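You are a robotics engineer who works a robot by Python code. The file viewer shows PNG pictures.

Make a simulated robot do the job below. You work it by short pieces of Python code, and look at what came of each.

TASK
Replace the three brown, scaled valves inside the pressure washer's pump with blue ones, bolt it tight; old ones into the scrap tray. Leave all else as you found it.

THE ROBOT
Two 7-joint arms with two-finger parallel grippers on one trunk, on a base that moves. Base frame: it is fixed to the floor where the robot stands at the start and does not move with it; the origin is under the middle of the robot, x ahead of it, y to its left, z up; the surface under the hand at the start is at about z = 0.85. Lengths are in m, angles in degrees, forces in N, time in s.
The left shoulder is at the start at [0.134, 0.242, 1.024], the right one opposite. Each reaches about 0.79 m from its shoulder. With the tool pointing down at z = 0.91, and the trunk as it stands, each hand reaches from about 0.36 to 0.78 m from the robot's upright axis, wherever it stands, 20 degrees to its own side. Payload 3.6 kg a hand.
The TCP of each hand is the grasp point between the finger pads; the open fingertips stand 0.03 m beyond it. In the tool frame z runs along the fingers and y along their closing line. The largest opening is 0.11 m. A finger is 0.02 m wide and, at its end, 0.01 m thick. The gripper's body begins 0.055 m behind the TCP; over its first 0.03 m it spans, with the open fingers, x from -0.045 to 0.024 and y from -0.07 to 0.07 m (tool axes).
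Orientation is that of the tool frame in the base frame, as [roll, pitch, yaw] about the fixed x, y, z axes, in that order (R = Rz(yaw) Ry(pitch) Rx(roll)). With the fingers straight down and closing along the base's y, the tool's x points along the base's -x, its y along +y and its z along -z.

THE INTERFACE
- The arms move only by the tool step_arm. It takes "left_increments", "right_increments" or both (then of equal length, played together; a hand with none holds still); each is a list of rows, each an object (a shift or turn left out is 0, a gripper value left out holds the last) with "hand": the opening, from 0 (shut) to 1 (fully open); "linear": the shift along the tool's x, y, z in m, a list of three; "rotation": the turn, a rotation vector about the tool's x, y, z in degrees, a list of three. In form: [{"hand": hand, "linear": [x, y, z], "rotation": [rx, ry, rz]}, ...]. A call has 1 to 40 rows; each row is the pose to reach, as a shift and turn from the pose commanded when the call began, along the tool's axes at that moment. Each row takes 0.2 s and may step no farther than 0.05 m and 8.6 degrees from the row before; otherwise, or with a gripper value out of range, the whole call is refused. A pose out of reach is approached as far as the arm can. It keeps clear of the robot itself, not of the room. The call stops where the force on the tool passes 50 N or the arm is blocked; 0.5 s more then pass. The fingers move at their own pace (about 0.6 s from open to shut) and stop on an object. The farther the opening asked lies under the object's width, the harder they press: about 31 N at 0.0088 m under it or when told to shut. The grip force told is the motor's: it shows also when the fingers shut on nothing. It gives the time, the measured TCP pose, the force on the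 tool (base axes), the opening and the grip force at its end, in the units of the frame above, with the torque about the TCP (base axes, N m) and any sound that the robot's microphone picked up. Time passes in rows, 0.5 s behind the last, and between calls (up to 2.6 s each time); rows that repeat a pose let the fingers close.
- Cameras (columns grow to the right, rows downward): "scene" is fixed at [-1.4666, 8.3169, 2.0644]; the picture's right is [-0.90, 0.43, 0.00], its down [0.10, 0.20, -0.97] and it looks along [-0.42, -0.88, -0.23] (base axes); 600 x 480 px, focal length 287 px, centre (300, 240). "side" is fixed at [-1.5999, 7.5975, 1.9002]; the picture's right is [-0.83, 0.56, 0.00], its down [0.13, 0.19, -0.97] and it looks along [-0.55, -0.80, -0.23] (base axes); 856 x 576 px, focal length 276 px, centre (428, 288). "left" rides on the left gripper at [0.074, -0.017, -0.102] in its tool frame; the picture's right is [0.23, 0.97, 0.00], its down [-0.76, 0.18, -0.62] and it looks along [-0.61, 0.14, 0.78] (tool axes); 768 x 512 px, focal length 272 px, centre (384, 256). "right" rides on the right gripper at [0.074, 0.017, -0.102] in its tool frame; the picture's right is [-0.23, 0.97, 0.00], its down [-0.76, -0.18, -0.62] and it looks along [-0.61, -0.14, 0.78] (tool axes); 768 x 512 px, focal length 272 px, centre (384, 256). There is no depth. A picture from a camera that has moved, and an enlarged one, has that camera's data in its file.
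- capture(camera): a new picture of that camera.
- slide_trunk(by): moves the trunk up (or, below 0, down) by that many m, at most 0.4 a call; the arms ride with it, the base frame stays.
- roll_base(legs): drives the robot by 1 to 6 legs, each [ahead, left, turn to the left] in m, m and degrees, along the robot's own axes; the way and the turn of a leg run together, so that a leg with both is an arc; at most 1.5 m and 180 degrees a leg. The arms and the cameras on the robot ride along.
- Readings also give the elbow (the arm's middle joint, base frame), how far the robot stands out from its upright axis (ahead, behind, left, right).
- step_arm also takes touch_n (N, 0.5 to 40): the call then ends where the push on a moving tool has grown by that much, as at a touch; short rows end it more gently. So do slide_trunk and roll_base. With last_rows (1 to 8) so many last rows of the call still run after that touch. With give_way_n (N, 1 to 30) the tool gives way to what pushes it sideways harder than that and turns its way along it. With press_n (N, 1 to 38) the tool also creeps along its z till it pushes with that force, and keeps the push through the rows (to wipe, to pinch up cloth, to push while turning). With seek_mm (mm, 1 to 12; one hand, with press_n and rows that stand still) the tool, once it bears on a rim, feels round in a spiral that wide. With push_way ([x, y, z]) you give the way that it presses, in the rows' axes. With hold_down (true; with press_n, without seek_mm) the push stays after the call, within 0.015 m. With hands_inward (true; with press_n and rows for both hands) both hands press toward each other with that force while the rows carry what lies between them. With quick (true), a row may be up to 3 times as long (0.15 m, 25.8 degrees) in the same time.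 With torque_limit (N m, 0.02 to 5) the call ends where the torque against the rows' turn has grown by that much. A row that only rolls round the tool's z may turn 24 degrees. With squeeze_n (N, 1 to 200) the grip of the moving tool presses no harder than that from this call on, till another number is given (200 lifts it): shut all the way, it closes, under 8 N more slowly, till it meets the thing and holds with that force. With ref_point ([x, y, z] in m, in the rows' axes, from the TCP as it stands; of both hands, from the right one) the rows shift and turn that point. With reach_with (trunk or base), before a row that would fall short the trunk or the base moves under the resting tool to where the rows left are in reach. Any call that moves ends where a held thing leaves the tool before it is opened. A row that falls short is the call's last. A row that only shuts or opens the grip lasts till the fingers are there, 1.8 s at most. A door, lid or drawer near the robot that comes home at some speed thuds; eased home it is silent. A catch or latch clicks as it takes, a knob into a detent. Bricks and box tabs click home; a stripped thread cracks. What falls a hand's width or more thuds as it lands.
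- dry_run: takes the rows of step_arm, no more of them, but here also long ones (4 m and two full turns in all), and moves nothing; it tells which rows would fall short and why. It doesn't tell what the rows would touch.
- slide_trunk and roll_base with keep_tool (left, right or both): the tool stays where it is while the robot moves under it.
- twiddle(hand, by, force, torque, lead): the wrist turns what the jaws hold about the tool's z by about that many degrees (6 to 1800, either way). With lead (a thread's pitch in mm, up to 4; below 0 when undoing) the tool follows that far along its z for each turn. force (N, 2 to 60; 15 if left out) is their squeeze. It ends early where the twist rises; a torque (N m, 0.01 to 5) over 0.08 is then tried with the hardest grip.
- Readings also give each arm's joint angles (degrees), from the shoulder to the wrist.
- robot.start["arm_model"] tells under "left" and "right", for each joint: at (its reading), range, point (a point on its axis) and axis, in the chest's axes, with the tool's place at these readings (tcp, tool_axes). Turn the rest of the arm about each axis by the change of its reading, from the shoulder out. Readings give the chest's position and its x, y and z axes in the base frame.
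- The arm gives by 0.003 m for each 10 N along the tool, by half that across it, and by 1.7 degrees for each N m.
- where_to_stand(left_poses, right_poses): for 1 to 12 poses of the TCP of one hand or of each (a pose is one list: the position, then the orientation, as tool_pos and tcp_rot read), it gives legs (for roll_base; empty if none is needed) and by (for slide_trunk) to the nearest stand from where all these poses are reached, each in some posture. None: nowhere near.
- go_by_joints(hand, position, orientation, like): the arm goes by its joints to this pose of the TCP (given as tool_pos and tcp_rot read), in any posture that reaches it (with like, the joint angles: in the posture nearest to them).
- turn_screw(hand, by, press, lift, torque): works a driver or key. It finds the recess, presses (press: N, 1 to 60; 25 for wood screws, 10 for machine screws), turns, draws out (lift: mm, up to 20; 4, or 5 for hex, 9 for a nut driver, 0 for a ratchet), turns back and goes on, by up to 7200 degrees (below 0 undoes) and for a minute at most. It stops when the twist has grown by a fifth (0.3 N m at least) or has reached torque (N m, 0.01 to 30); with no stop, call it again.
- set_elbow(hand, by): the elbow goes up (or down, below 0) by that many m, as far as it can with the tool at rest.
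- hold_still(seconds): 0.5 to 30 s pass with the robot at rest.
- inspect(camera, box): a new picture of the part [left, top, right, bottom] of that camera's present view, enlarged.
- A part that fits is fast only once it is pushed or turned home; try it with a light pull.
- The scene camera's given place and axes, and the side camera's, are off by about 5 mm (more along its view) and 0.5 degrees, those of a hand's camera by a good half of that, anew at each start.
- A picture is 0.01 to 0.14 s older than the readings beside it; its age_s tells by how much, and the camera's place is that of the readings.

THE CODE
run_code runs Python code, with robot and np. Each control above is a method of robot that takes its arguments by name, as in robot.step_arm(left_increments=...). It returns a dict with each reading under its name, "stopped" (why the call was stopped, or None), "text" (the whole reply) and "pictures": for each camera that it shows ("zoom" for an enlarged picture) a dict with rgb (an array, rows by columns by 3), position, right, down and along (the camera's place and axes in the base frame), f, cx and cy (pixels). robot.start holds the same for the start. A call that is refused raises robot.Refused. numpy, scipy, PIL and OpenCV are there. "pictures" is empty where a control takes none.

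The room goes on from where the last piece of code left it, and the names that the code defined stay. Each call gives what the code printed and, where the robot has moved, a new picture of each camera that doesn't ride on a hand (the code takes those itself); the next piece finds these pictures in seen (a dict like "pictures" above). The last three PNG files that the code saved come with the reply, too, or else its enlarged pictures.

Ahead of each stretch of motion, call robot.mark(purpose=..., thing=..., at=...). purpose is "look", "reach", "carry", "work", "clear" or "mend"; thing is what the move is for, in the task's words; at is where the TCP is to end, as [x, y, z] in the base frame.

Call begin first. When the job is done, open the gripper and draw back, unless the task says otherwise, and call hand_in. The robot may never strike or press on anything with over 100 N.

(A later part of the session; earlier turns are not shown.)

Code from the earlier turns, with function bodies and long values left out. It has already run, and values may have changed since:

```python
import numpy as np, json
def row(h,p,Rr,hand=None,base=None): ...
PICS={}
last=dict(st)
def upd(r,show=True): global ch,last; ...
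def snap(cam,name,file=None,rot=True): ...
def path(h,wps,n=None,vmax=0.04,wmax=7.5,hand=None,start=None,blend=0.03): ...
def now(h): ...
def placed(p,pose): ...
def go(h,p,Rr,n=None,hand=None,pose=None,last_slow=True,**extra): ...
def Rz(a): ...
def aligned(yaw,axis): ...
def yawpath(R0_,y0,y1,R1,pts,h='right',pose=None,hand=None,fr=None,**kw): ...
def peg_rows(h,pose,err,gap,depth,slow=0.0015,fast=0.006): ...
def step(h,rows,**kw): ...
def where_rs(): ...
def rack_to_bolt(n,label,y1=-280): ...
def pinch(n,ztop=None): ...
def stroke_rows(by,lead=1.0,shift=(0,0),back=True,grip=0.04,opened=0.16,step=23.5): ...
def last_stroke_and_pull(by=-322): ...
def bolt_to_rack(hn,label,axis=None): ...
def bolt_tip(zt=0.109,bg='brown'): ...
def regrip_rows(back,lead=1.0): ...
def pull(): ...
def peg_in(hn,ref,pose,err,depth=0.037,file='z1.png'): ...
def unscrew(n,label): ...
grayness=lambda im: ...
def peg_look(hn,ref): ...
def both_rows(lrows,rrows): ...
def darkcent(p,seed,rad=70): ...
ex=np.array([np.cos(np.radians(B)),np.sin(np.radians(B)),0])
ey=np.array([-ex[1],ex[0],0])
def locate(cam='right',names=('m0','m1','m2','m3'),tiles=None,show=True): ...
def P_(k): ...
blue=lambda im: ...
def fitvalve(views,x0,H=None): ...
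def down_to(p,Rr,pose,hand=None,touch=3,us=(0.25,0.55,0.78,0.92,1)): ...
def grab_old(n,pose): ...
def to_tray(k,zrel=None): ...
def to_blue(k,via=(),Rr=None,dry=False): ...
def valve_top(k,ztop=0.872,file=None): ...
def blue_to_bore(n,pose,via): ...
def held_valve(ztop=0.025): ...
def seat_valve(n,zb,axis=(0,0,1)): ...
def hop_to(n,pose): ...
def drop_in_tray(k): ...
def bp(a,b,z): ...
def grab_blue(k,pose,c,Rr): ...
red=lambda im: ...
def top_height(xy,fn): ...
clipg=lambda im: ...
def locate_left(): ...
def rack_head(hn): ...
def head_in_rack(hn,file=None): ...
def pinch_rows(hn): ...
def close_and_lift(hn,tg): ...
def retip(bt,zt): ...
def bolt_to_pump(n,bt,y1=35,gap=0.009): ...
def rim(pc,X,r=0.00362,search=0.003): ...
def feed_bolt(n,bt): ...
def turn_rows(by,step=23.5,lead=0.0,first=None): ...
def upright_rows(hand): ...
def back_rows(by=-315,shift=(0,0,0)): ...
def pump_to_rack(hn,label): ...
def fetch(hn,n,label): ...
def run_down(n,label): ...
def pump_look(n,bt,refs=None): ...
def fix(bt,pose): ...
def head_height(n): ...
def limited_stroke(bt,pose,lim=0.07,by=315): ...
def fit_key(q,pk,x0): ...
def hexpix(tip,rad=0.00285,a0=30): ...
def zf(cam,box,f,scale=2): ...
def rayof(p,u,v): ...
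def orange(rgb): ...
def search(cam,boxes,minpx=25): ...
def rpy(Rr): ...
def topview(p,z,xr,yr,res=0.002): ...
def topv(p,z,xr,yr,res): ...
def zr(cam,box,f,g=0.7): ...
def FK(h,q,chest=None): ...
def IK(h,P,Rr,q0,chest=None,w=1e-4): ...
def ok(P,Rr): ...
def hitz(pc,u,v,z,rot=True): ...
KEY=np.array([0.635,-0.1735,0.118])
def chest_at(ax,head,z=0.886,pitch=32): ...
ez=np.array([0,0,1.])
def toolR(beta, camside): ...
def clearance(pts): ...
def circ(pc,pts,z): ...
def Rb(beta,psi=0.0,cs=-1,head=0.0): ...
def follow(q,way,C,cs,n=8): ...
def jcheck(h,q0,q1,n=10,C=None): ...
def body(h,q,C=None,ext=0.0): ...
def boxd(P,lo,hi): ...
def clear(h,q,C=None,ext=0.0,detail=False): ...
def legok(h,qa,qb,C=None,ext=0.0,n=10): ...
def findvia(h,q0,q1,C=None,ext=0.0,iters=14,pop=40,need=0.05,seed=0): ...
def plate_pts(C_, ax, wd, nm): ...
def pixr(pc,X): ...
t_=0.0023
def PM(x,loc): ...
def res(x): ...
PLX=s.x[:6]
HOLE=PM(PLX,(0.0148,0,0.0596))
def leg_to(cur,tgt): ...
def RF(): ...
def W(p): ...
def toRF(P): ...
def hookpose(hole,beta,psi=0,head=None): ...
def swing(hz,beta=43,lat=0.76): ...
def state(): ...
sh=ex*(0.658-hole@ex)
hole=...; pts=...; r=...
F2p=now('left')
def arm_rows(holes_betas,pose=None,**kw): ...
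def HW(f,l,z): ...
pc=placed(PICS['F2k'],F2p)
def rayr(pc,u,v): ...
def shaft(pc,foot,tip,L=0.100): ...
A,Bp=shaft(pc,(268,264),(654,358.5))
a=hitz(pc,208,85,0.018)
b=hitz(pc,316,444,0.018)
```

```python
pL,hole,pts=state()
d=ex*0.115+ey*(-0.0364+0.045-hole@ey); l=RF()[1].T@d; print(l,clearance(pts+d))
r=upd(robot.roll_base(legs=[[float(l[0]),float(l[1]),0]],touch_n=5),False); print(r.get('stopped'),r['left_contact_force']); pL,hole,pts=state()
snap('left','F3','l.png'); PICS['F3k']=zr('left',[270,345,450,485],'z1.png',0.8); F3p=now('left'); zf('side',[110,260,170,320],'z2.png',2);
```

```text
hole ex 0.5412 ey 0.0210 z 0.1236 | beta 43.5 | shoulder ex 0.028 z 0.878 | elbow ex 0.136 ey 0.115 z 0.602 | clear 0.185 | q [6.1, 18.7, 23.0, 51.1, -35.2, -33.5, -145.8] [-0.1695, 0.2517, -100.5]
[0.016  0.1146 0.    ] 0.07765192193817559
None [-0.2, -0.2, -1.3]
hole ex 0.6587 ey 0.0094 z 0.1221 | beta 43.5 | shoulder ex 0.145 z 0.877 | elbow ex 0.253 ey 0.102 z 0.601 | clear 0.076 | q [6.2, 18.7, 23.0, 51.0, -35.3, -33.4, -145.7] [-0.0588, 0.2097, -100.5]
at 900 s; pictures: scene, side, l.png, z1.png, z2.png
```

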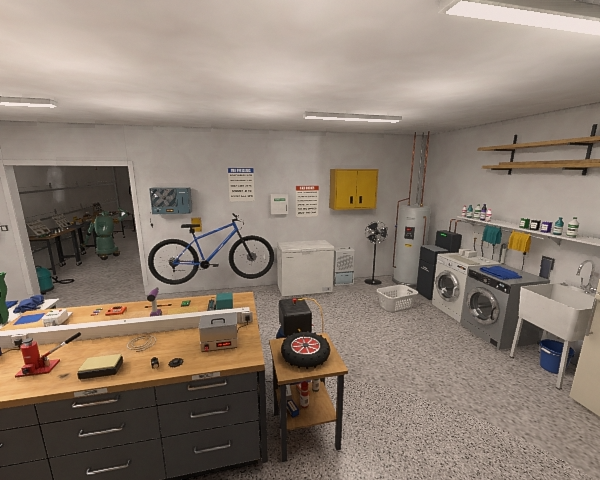

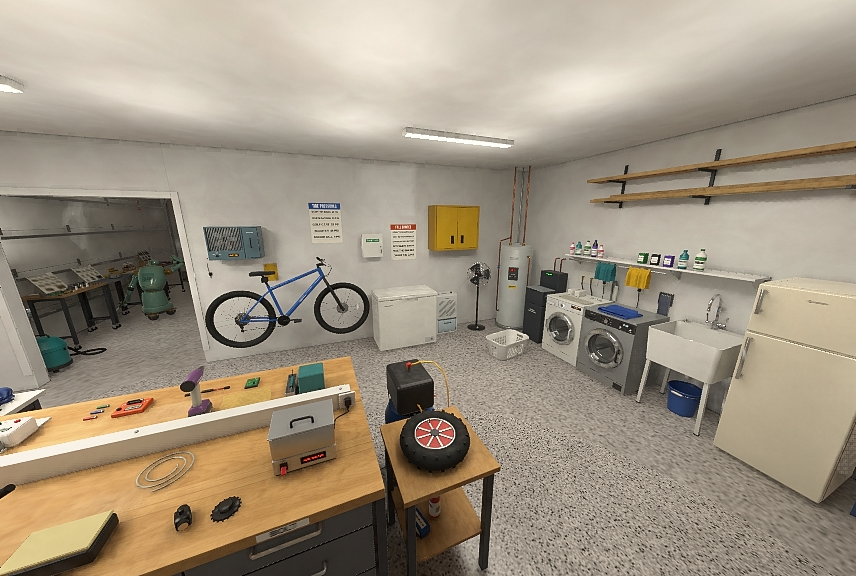

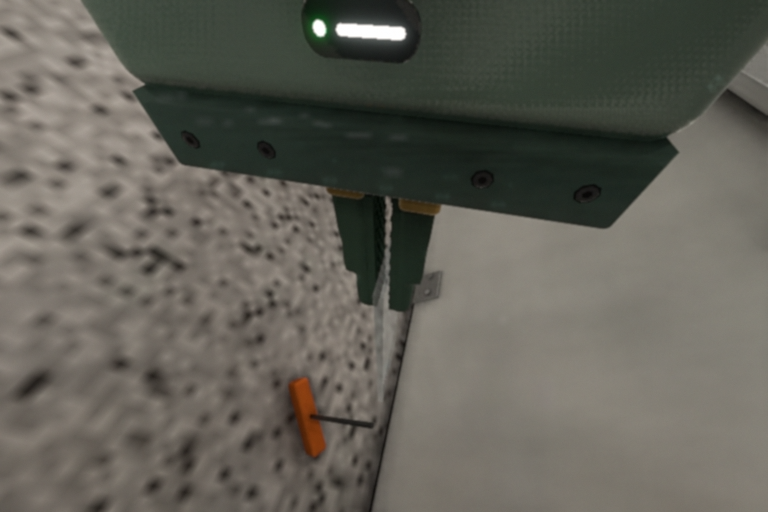

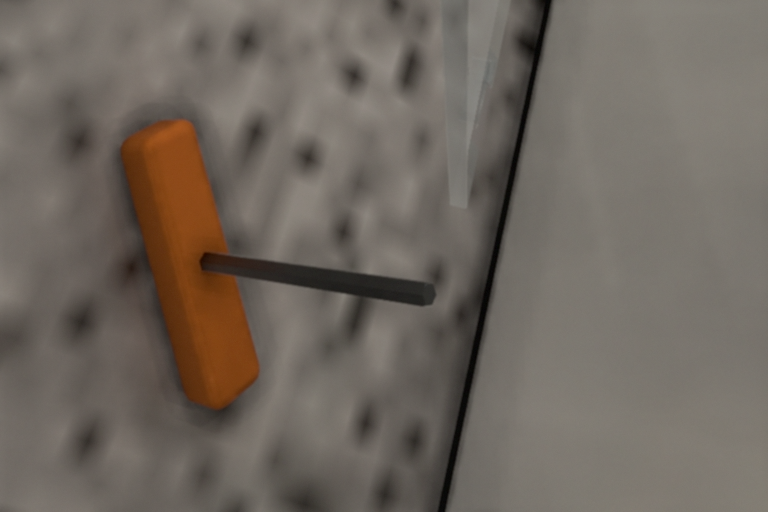

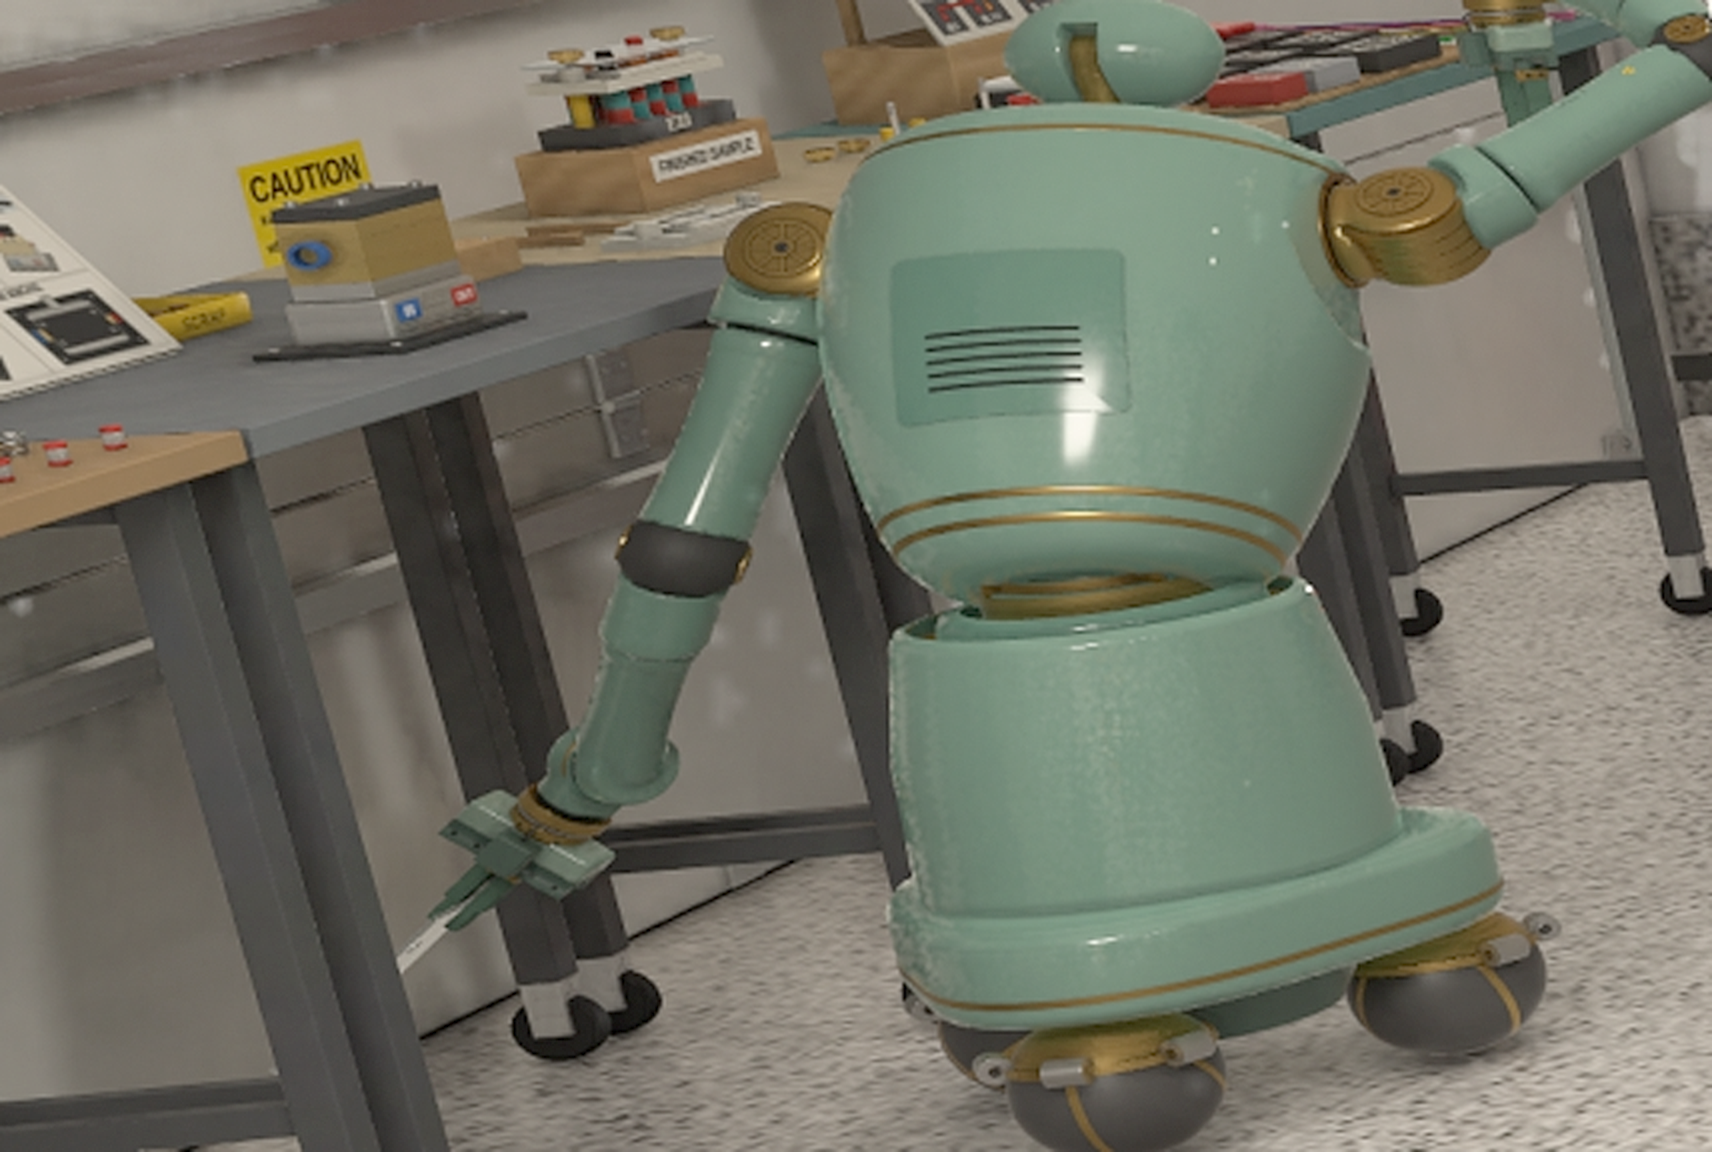

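```python
pc2=placed(PICS['F2k'],F2p); pc3=placed(PICS['F3k'],F3p)
def tri(rays):
    A_=np.zeros((3,3)); b_=np.zeros(3)
    for o,d in rays: M=np.eye(3)-np.outer(d,d); A_+=M; b_+=M@o
    X=np.linalg.solve(A_,b_); return X,[np.linalg.norm(np.cross(X-o,d))*1e3 for o,d in rays]
B3=lambda P: np.round([P@ex,P@ey,P[2]],4)
PICS['F3t']=zr('left',[345,375,405,440],'z1.png',0.8)
t,e=tri([rayr(pc2,654,358.5),rayr(pc3,429,294)]); f_,e2=tri([rayr(pc2,268,264),rayr(pc3,205,262)]); print('tri tip',B3(t),e,'foot',B3(f_),e2,np.linalg.norm(t-f_))
A,Bp=shaft(pc3,(205,262),(429,294)); print('by length',B3(A),B3(Bp))
print('by height',B3(hitz(pc3,429,294,0.118)),B3(hitz(pc3,205,262,0.018)))
for loc in ((0.0335,t_,0.105),(0.0335,-t_,0.105)): print(pixr(placed(PICS['F3t'],F3p),F3p[0]+F3p[1]@PM(PLX,loc)))
print('tip in tool',F3p[1].T@(Bp-F3p[0]),'hole',HOLE)
```

```text
tri tip [ 0.6611 -0.0368  0.1198] [np.float64(0.052735963272054584), np.float64(0.052735963272139176)] foot [ 0.6613 -0.0374  0.0224] [np.float64(0.15606723620179536), np.float64(0.15606723620183574)] 0.09744567935160342
by length [ 0.6667 -0.0363  0.0139] [ 0.6666 -0.0358  0.1139]
by height [ 0.6628 -0.0364  0.118 ] [ 0.6641 -0.0367  0.018 ]
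[416.374  202.7692]
[450.4594 211.6459]
tip in tool [0.0466 0.0008 0.1794] hole [ 0.0012 -0.0006  0.1688]
at 900 s; pictures: z1.png
```

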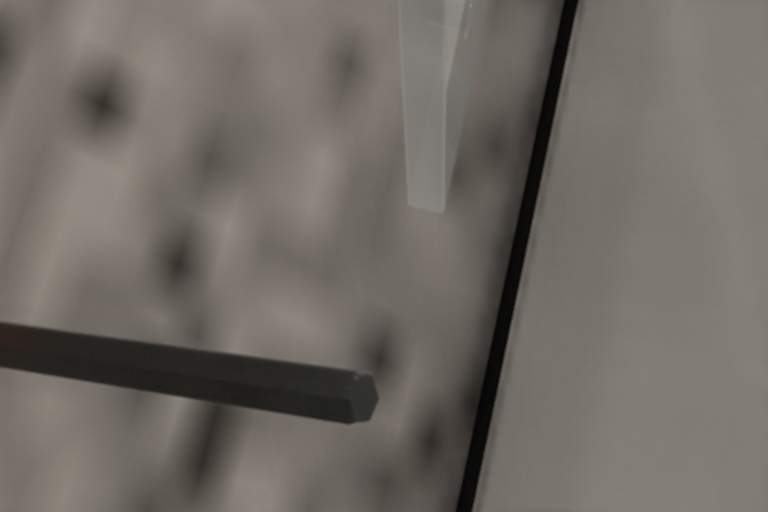

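```python
HOLE=np.array([0.00125,0.0002,0.1688])
def BP(e,l,z): return ex*e+ey*l+ez*z
pL,hole,pts=state(); Rr=Rb(43,0,-1,RF()[2])
wps=[BP(0.661,hole@ey-0.004,0.129),BP(0.6625,hole@ey-0.014,0.132),BP(0.6625,-0.015,0.132),BP(0.6625,-0.028,0.132),BP(0.6625,-0.0345,0.1315),BP(0.6625,-0.0364,0.131)]
rows=[row('left',w-Rr@HOLE,Rr,base=pL) for w in wps]
robot.mark(purpose='mend',thing='hook the dropped hex key with the plate',at=(BP(0.6625,-0.0364,0.098)-Rr@HOLE).tolist())
r=step('left',rows); pL,hole,pts=state()
PICS['F4k']=zr('left',[290,320,420,420],'z1.png',0.8); F4p=now('left')
```

```text
hole ex 0.6581 ey 0.0094 z 0.1216 | beta 43.5 | shoulder ex 0.145 z 0.877 | elbow ex 0.253 ey 0.102 z 0.601 | clear 0.076 | q [6.2, 18.7, 23.0, 51.0, -35.3, -33.4, -145.7] [-0.0588, 0.2097, -100.5]
z 0.2474 yaw 79.7 F [1.0, -0.2, -0.6] T [0.01, 0.07, 0.0] q7 -150 w 0.0046   | off mm [-0.4  0.4  0.4] deg [-0.12  0.14  0.18]
hole ex 0.6618 ey -0.0360 z 0.1311 | beta 43.1 | shoulder ex 0.145 z 0.877 | elbow ex 0.256 ey 0.081 z 0.595 | clear 0.076 | q [10.3, 19.3, 21.9, 53.1, -29.0, -39.5, -150.4] [-0.0589, 0.2097, -100.5]
at 902 s; pictures: scene, side, z1.png
```

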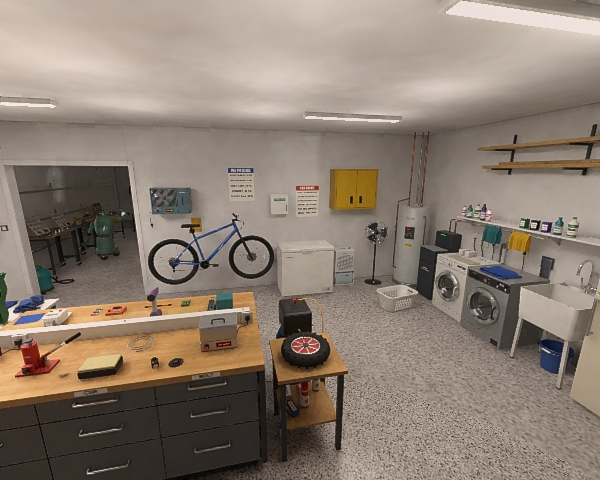

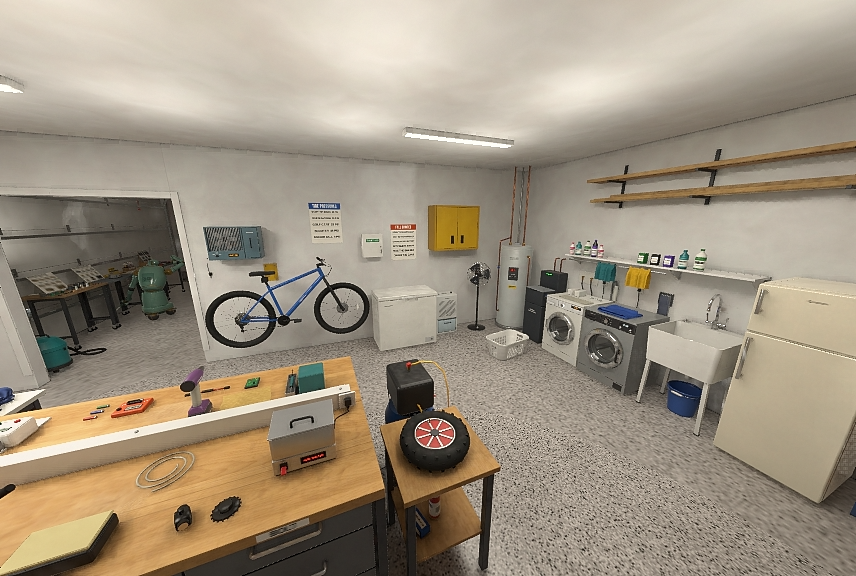

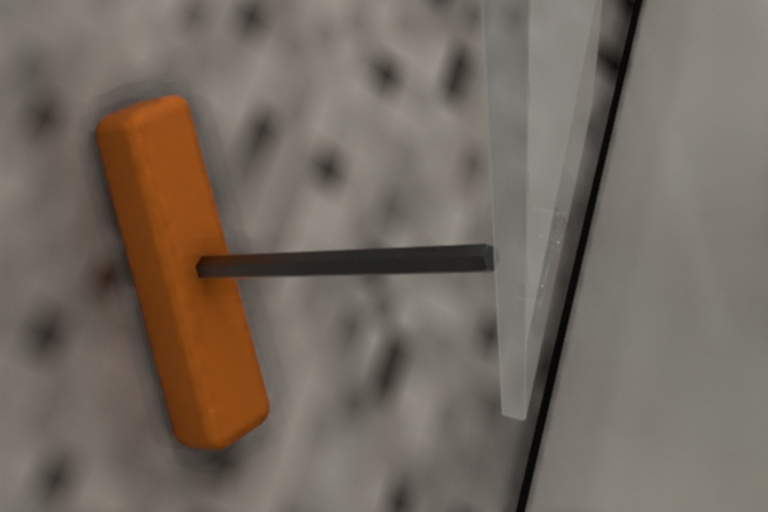

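```python
pc4=placed(PICS['F4k'],F4p)
A,Bp=shaft(pc4,(203,267),(490,257),0.099); print('by length',B3(A),B3(Bp)); print('by height',B3(hitz(pc4,490,257,0.1178)),B3(hitz(pc4,203,267,0.0185)))
t,e=tri([rayr(pc3,429,294),rayr(pc4,490,257),rayr(pc2,654,358.5)]); print('tri',B3(t),e)
print('hole',B3(F4p[0]+F4p[1]@HOLE),'pix',pixr(pc4,F4p[0]+F4p[1]@HOLE))
for loc in ((0.0335,t_,0.105),(0.0335,-t_,0.105)): print(pixr(pc4,F4p[0]+F4p[1]@(PM(PLX,loc)+[0,0.001,0])))
PICS['F4t']=zr('left',[352,350,400,390],'z1.png',0.8)
```

```text
by length [ 0.6648 -0.0351  0.0165] [ 0.6648 -0.0351  0.1155]
by height [ 0.6628 -0.0359  0.1178] [ 0.6636 -0.0356  0.0185]
tri [ 0.661  -0.0368  0.1199] [np.float64(0.0459074341390876), np.float64(0.01753429833088857), np.float64(0.06237608476006751)]
hole [ 0.6618 -0.036   0.1311] pix [536.0847 253.2246]
[502.655  412.1381]
[524.7877 417.902 ]
at 902 s; pictures: z1.png
```

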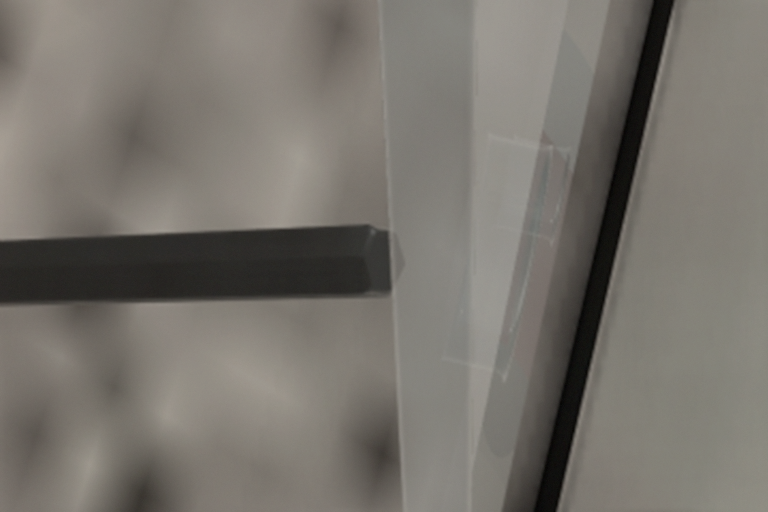

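```python
pL=now('left'); T,R0_=pL
rows=[row('left',T+ex*0.0007*min(1,z/0.006)-ez*z,R0_,base=pL) for z in (0.003,0.006,0.009,0.0115,0.014,0.0165,0.019,0.022)]
r=step('left',rows,touch_n=3); pL,hole,pts=state()
PICS['F5k']=zr('left',[290,320,420,420],'z1.png',0.8); F5p=now('left')
```

```text
z 0.2255 yaw 79.7 F [0.5, 0.3, -0.6] T [0.03, 0.06, 0.02] q7 -141 w 0.0046   | off mm [0.7 1.3 0.5] deg [-0.12 -0.02  0.04]
hole ex 0.6629 ey -0.0347 z 0.1097 | beta 43.1 | shoulder ex 0.145 z 0.877 | elbow ex 0.262 ey 0.052 z 0.591 | clear 0.075 | q [16.0, 20.5, 19.4, 40.7, -39.3, -34.3, -141.4] [-0.0589, 0.2097, -100.5]
at 904 s; pictures: scene, side, z1.png
```

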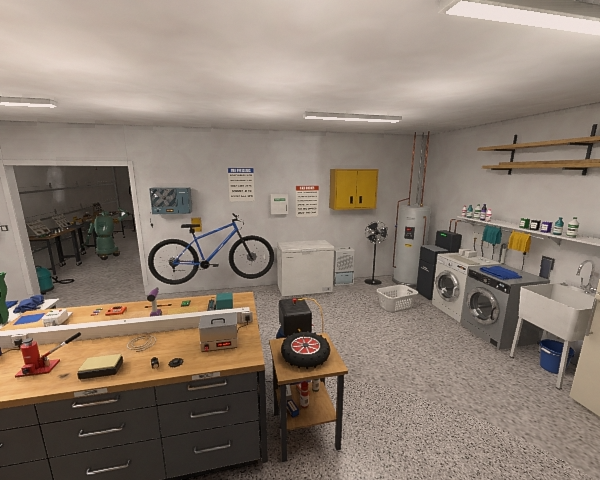

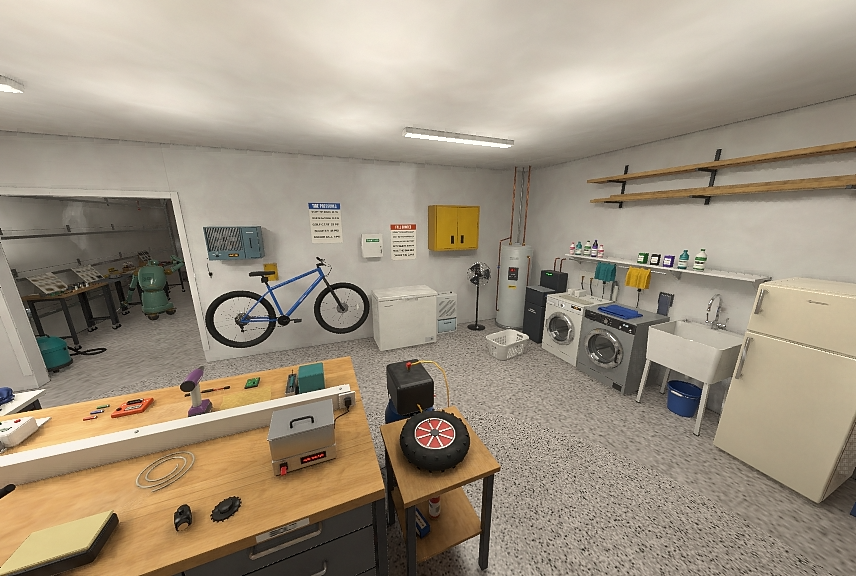

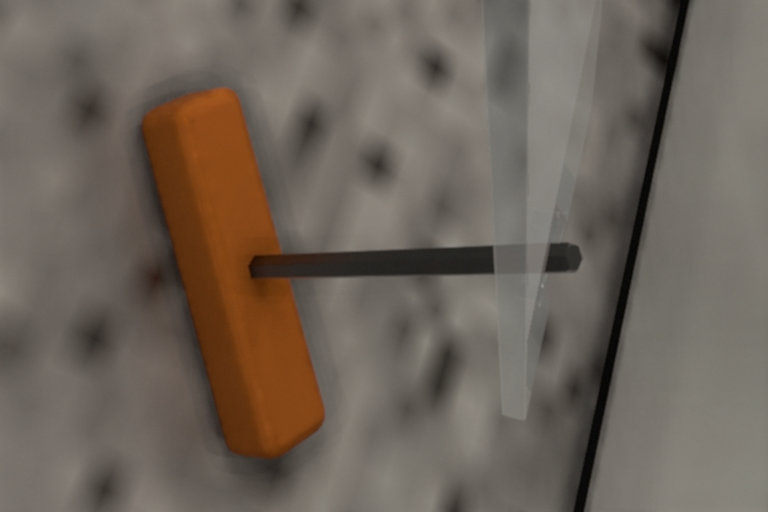

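```python
pL,hole,pts=state(); hd=RF()[2]
seq=[(0.104,44),(0.098,46),(0.093,48),(0.088,50),(0.085,52),(0.083,53)]
rows=[]
for z,b in seq:
    P,Rr=hookpose(BP(0.6628,-0.0355,z),b); rows.append(row('left',P,Rr,base=pL))
dr=robot.dry_run(left_increments=rows)['text']; print(dr)
if dr.startswith('every'):
    r=step('left',rows,touch_n=3); pL,hole,pts=state()
    PICS['F6k']=zr('left',[290,320,440,420],'z1.png',0.8); F6p=now('left')
```

```text
hole ex 0.6629 ey -0.0347 z 0.1097 | beta 43.1 | shoulder ex 0.145 z 0.877 | elbow ex 0.262 ey 0.052 z 0.591 | clear 0.075 | q [16.0, 20.5, 19.4, 40.7, -39.3, -34.3, -141.4] [-0.0589, 0.2097, -100.5]
every row is in reach
z 0.2179 yaw 79.2 F [0.9, 0.6, -0.1] T [0.03, 0.07, 0.03] q7 -160 w 0.0046   | off mm [-1.4 -2.6 -0.2] deg [ 0.11 -0.21 -0.29]
hole ex 0.6624 ey -0.0385 z 0.0831 | beta 52.8 | shoulder ex 0.145 z 0.876 | elbow ex 0.300 ey 0.036 z 0.606 | clear 0.062 | q [18.5, 29.2, 8.9, 33.4, -10.9, -26.8, -159.8] [-0.0589, 0.2097, -100.5]
at 906 s; pictures: scene, side, z1.png
```

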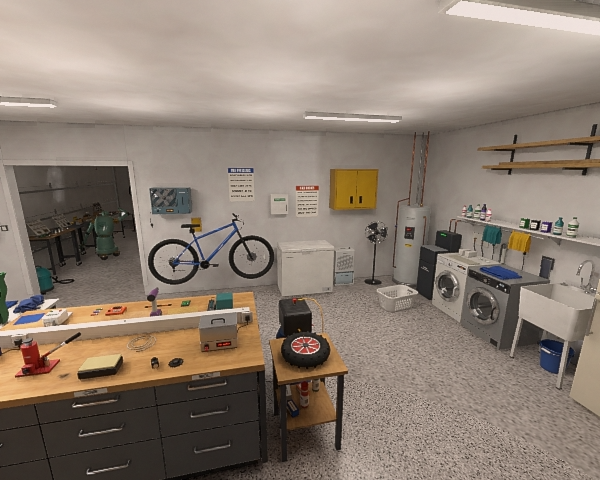

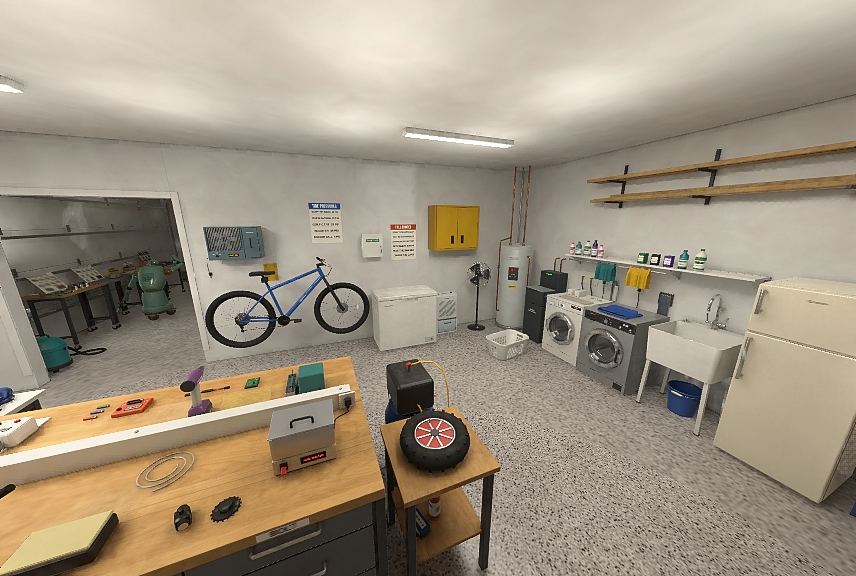

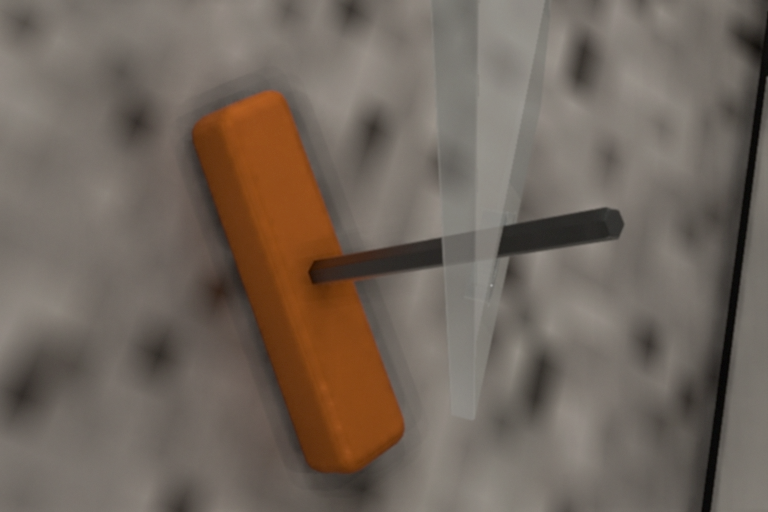

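```python
robot.mark(purpose='mend',thing='draw the hooked hex key out from under the bench',at=(now('left')[0]-ex*0.35).tolist())
r=upd(robot.roll_base(legs=[[0,-0.06,0]],touch_n=4),False); print(r.get('stopped'),r['left_contact_force'],r['left_grip_width'],[l for l in r['text'].split('\n') if 'heard' in l]); pL,hole,pts=state()
PICS['F7k']=zr('left',[290,320,440,420],'z1.png',0.8); F7p=now('left')
```

```text
None [0.3, -1.3, 0.5] 0.0046 []
hole ex 0.6067 ey -0.0401 z 0.0838 | beta 52.7 | shoulder ex 0.089 z 0.878 | elbow ex 0.245 ey 0.034 z 0.608 | clear 0.110 | q [18.4, 29.2, 9.0, 33.6, -11.1, -26.8, -159.6] [-0.1117, 0.2207, -100.6]
at 907 s; pictures: scene, side, z1.png
```

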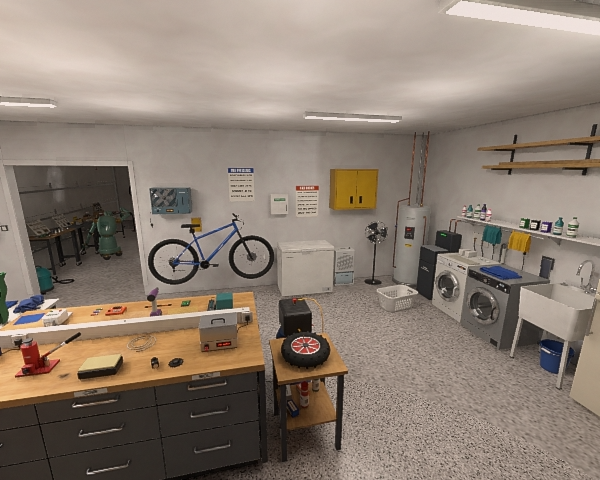

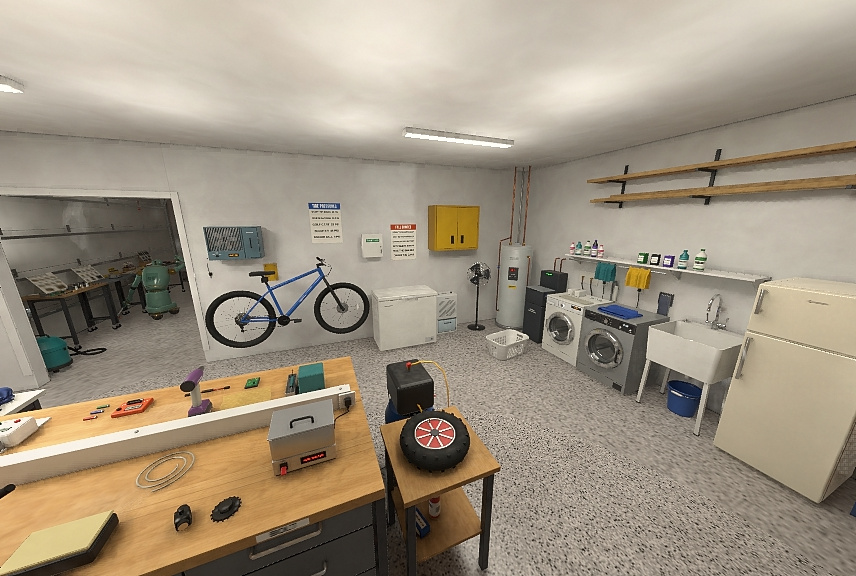

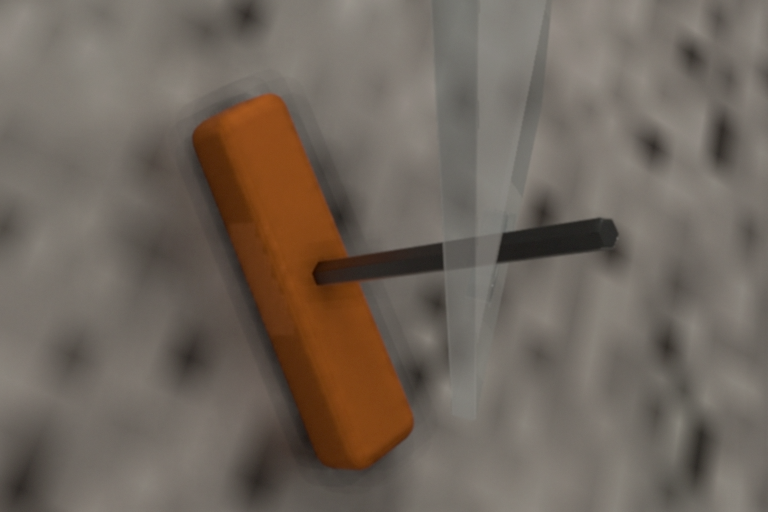

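```python
r=upd(robot.roll_base(legs=[[0,-0.36,0]],touch_n=4),False); print(r.get('stopped'),r['left_contact_force'],r['left_grip_width'],[l for l in r['text'].split('\n') if 'heard' in l]); pL,hole,pts=state()
PICS['F8k']=zr('left',[290,320,440,420],'z1.png',0.8); F8p=now('left')
hl=toRF(hole); print(hl)
def seq_rows(seq,pose=None,**kw):
    pose=pose or now('left'); return path('left',[hookpose(W(p),b,ps) for p,b,ps in seq],start=pose,**kw)
f0=hl[0]
lockseq=[((f0,0.745,0.084),60,0),((f0,0.70,0.088),72,0),((f0,0.63,0.092),86,0),((f0,0.56,0.102),100,0)]
rows=seq_rows(lockseq,wmax=3,vmax=0.015); print(len(rows),robot.dry_run(left_increments=rows)['text'])
```

```text
None [0.3, -0.5, 0.1] 0.0046 []
hole ex 0.2439 ey -0.0547 z 0.0832 | beta 52.7 | shoulder ex -0.274 z 0.877 | elbow ex -0.119 ey 0.021 z 0.607 | clear 0.425 | q [18.4, 29.1, 9.0, 33.6, -11.2, -26.8, -159.6] [-0.4701, 0.2889, -101.0]
[0.254  0.7592 0.0832]
18 every row is in reach
at 915 s; pictures: scene, side, z1.png
```

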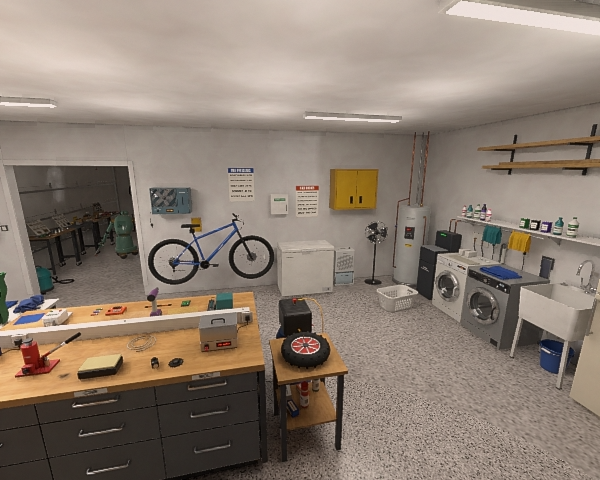

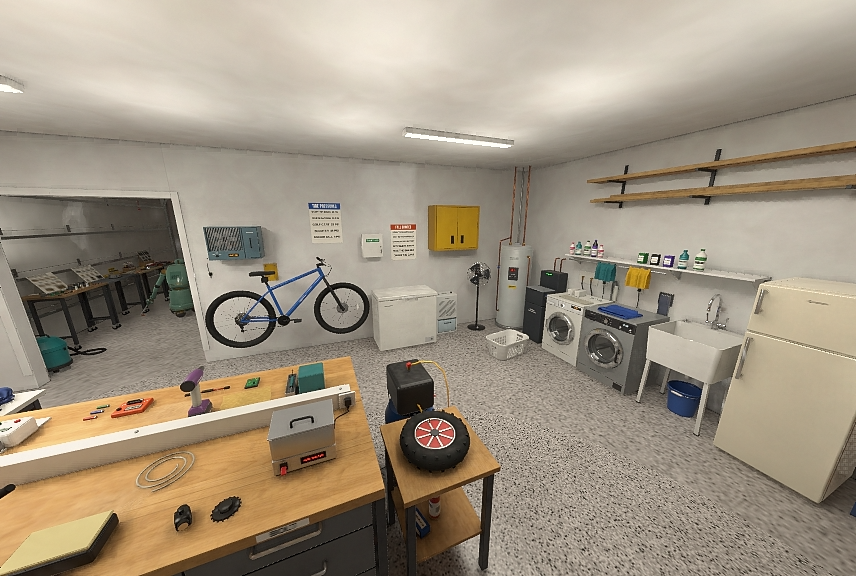

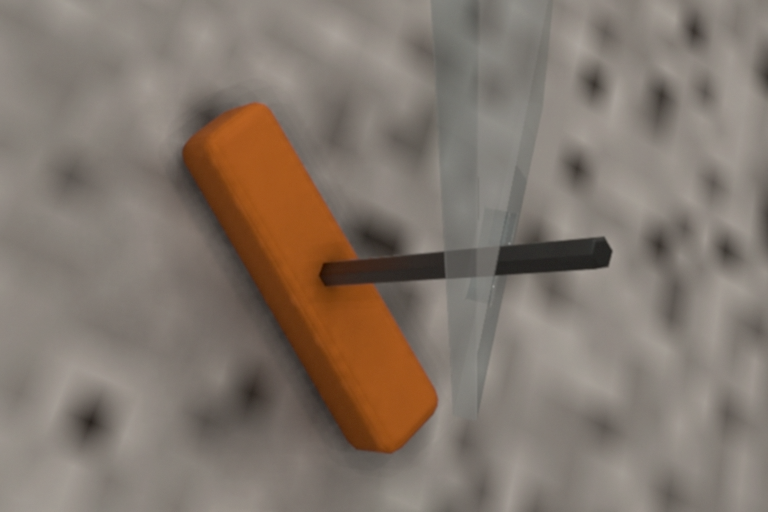

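```python
lockseq=[((f0,0.745,0.085),60,0),((f0,0.70,0.091),72,0),((f0,0.63,0.096),86,0),((f0,0.56,0.103),102,0)]
rows=seq_rows(lockseq,wmax=3.2,vmax=0.016); dr=robot.dry_run(left_increments=rows)['text']; print(len(rows),dr)
if dr.startswith('every'):
    robot.mark(purpose='mend',thing='lift the hooked hex key',at=hookpose(W(lockseq[-1][0]),102)[0].tolist())
    r=step('left',rows); pL,hole,pts=state()
    PICS['F9k']=zr('left',[290,320,440,420],'z1.png',0.8); F9p=now('left'); zf('side',[130,290,175,335],'z2.png',1)
```

```text
17 every row is in reach
z 0.2676 yaw 79.2 F [-0.1, -0.5, 0.4] T [-0.01, -0.05, 0.01] q7 -98 w 0.0046   | off mm [ 0.5 -0.2 -0.1] deg [ 0.07 -0.11  0.2 ]
hole ex 0.0457 ey -0.0591 z 0.1029 | beta 101.9 | shoulder ex -0.273 z 0.877 | elbow ex -0.008 ey -0.051 z 0.714 | clear 0.278 | q [50.2, 62.4, -115.4, 43.8, 1.6, 37.6, -98.5] [-0.47, 0.2889, -101.0]
at 922 s; pictures: scene, side, z1.png, z2.png
```

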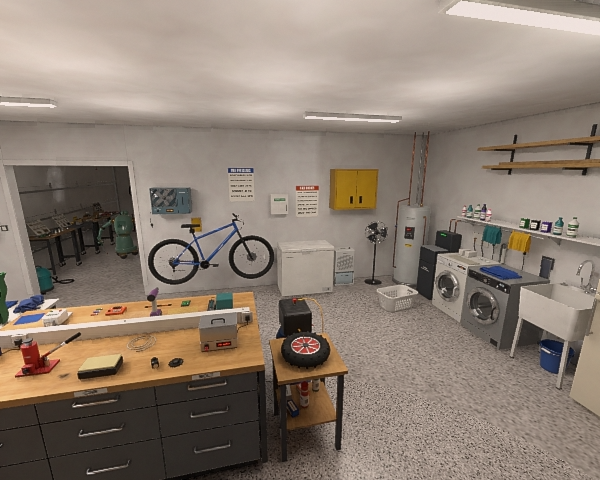

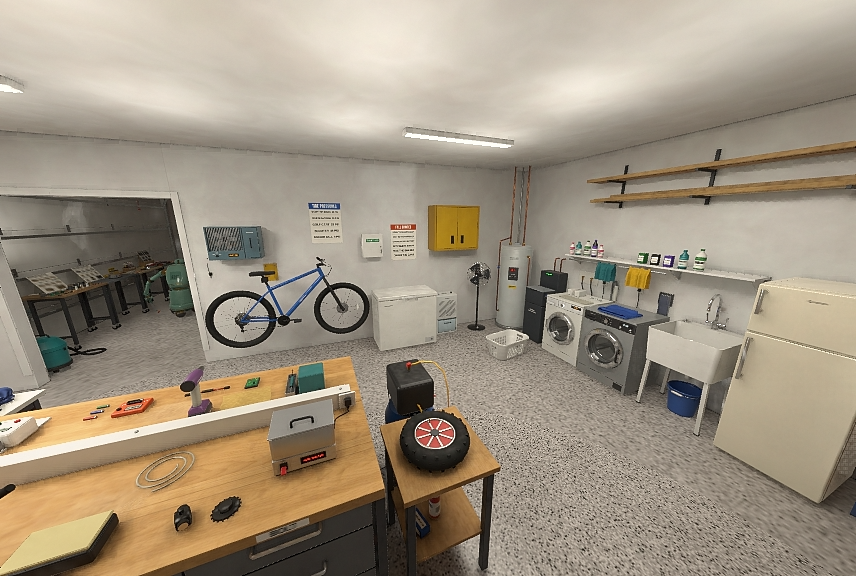

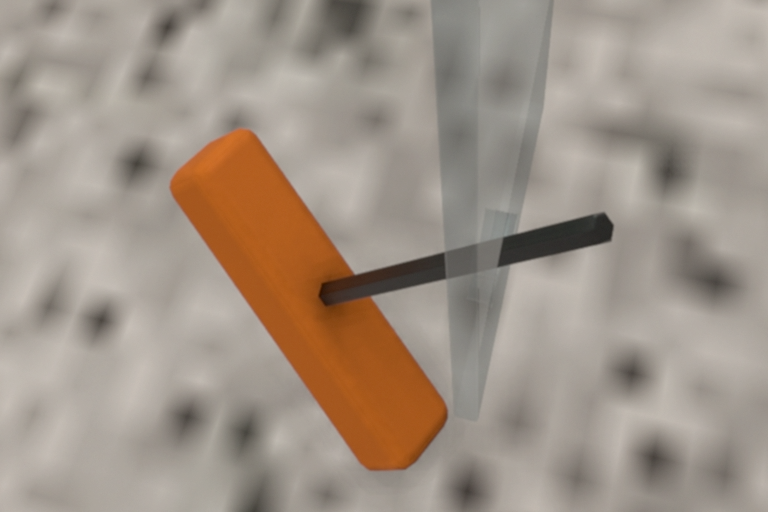

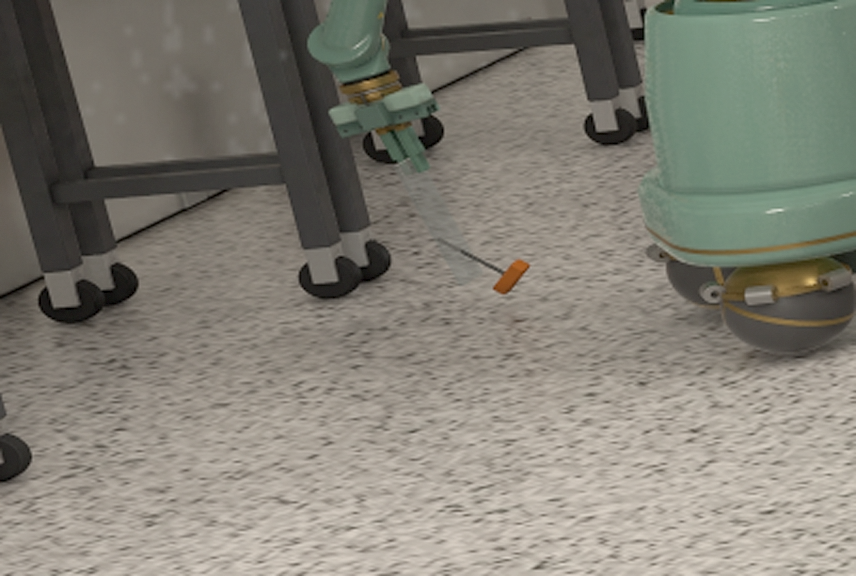

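```python
curl=[((0.33,0.50,0.17),125,0),((0.52,0.36,0.36),152,15),((0.68,0.10,0.62),185,35)]
rows=seq_rows(curl,wmax=4.0,vmax=0.028,blend=0.1); dr=robot.dry_run(left_increments=rows)['text']; print(len(rows),dr)
if dr.startswith('every'):
    robot.mark(purpose='mend',thing='lift the hooked hex key',at=hookpose(W(curl[-1][0]),185,35)[0].tolist())
    r=step('left',rows); pL,hole,pts=state(); print(toRF(pL[0]),toRF(r['right_tool_pos']))
    PICS['F10k']=zr('left',[290,320,440,420],'z1.png',0.8); F10p=now('left'); snap('right','F10r','r.png')
```

```text
27 left hand would fall short: row 4, 5, 6, 7, 8, 9, 10, 11 (row 4: the arm is stretched; short by 0.004 m and 1.0 degrees; another posture of the arm reaches the last pose; with reach_with the robot looks for a place from which the rows are in reach)
at 922 s; pictures: scene, side
```

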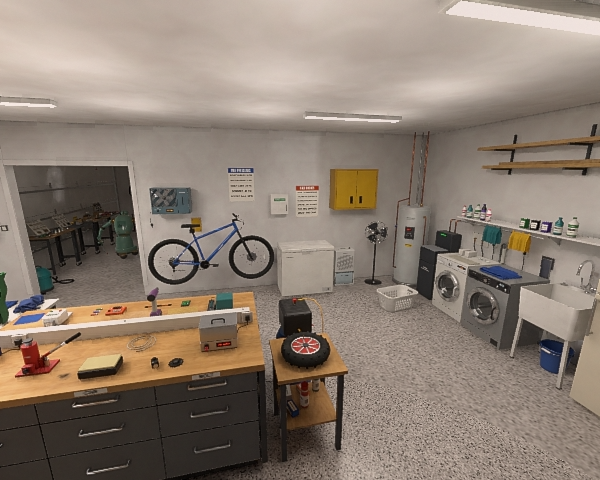

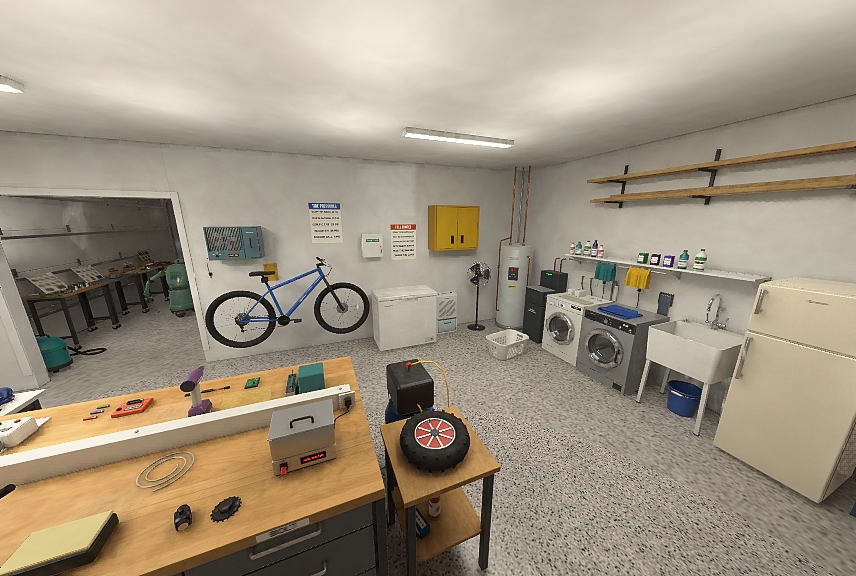

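```python
curl=[((0.35,0.47,0.22),122,0),((0.55,0.27,0.42),152,15),((0.70,0.02,0.66),185,35)]
rows=seq_rows(curl,wmax=4.0,vmax=0.028,blend=0.1); dr=robot.dry_run(left_increments=rows)['text']; print(len(rows),dr)
if dr.startswith('every'):
    robot.mark(purpose='mend',thing='lift the hooked hex key',at=hookpose(W(curl[-1][0]),185,35)[0].tolist())
    r=step('left',rows); pL,hole,pts=state(); print(toRF(pL[0]),toRF(r['right_tool_pos']))
    PICS['F10k']=zr('left',[290,320,440,420],'z1.png',0.8); F10p=now('left'); snap('right','F10r','r.png')
```

```text
27 every row is in reach
z 0.6473 yaw 113.8 F [-1.4, 0.6, 0.6] T [0.06, -0.2, -0.04] q7 -100 w 0.0046   | off mm [0.5 3.2 2.5] deg [-0.14  0.04 -0.2 ]
hole ex -0.4857 ey -0.5132 z 0.6628 | beta -173.7 | shoulder ex -0.273 z 0.875 | elbow ex -0.004 ey -0.132 z 0.766 | clear 0.259 | q [79.6, 63.4, -88.3, 112.0, 49.3, 34.5, -99.7] [-0.47, 0.2889, -101.0]
[0.5993 0.1569 0.6476] [ 0.5422 -0.2353  0.9489]
at 929 s; pictures: scene, side, z1.png, r.png
```

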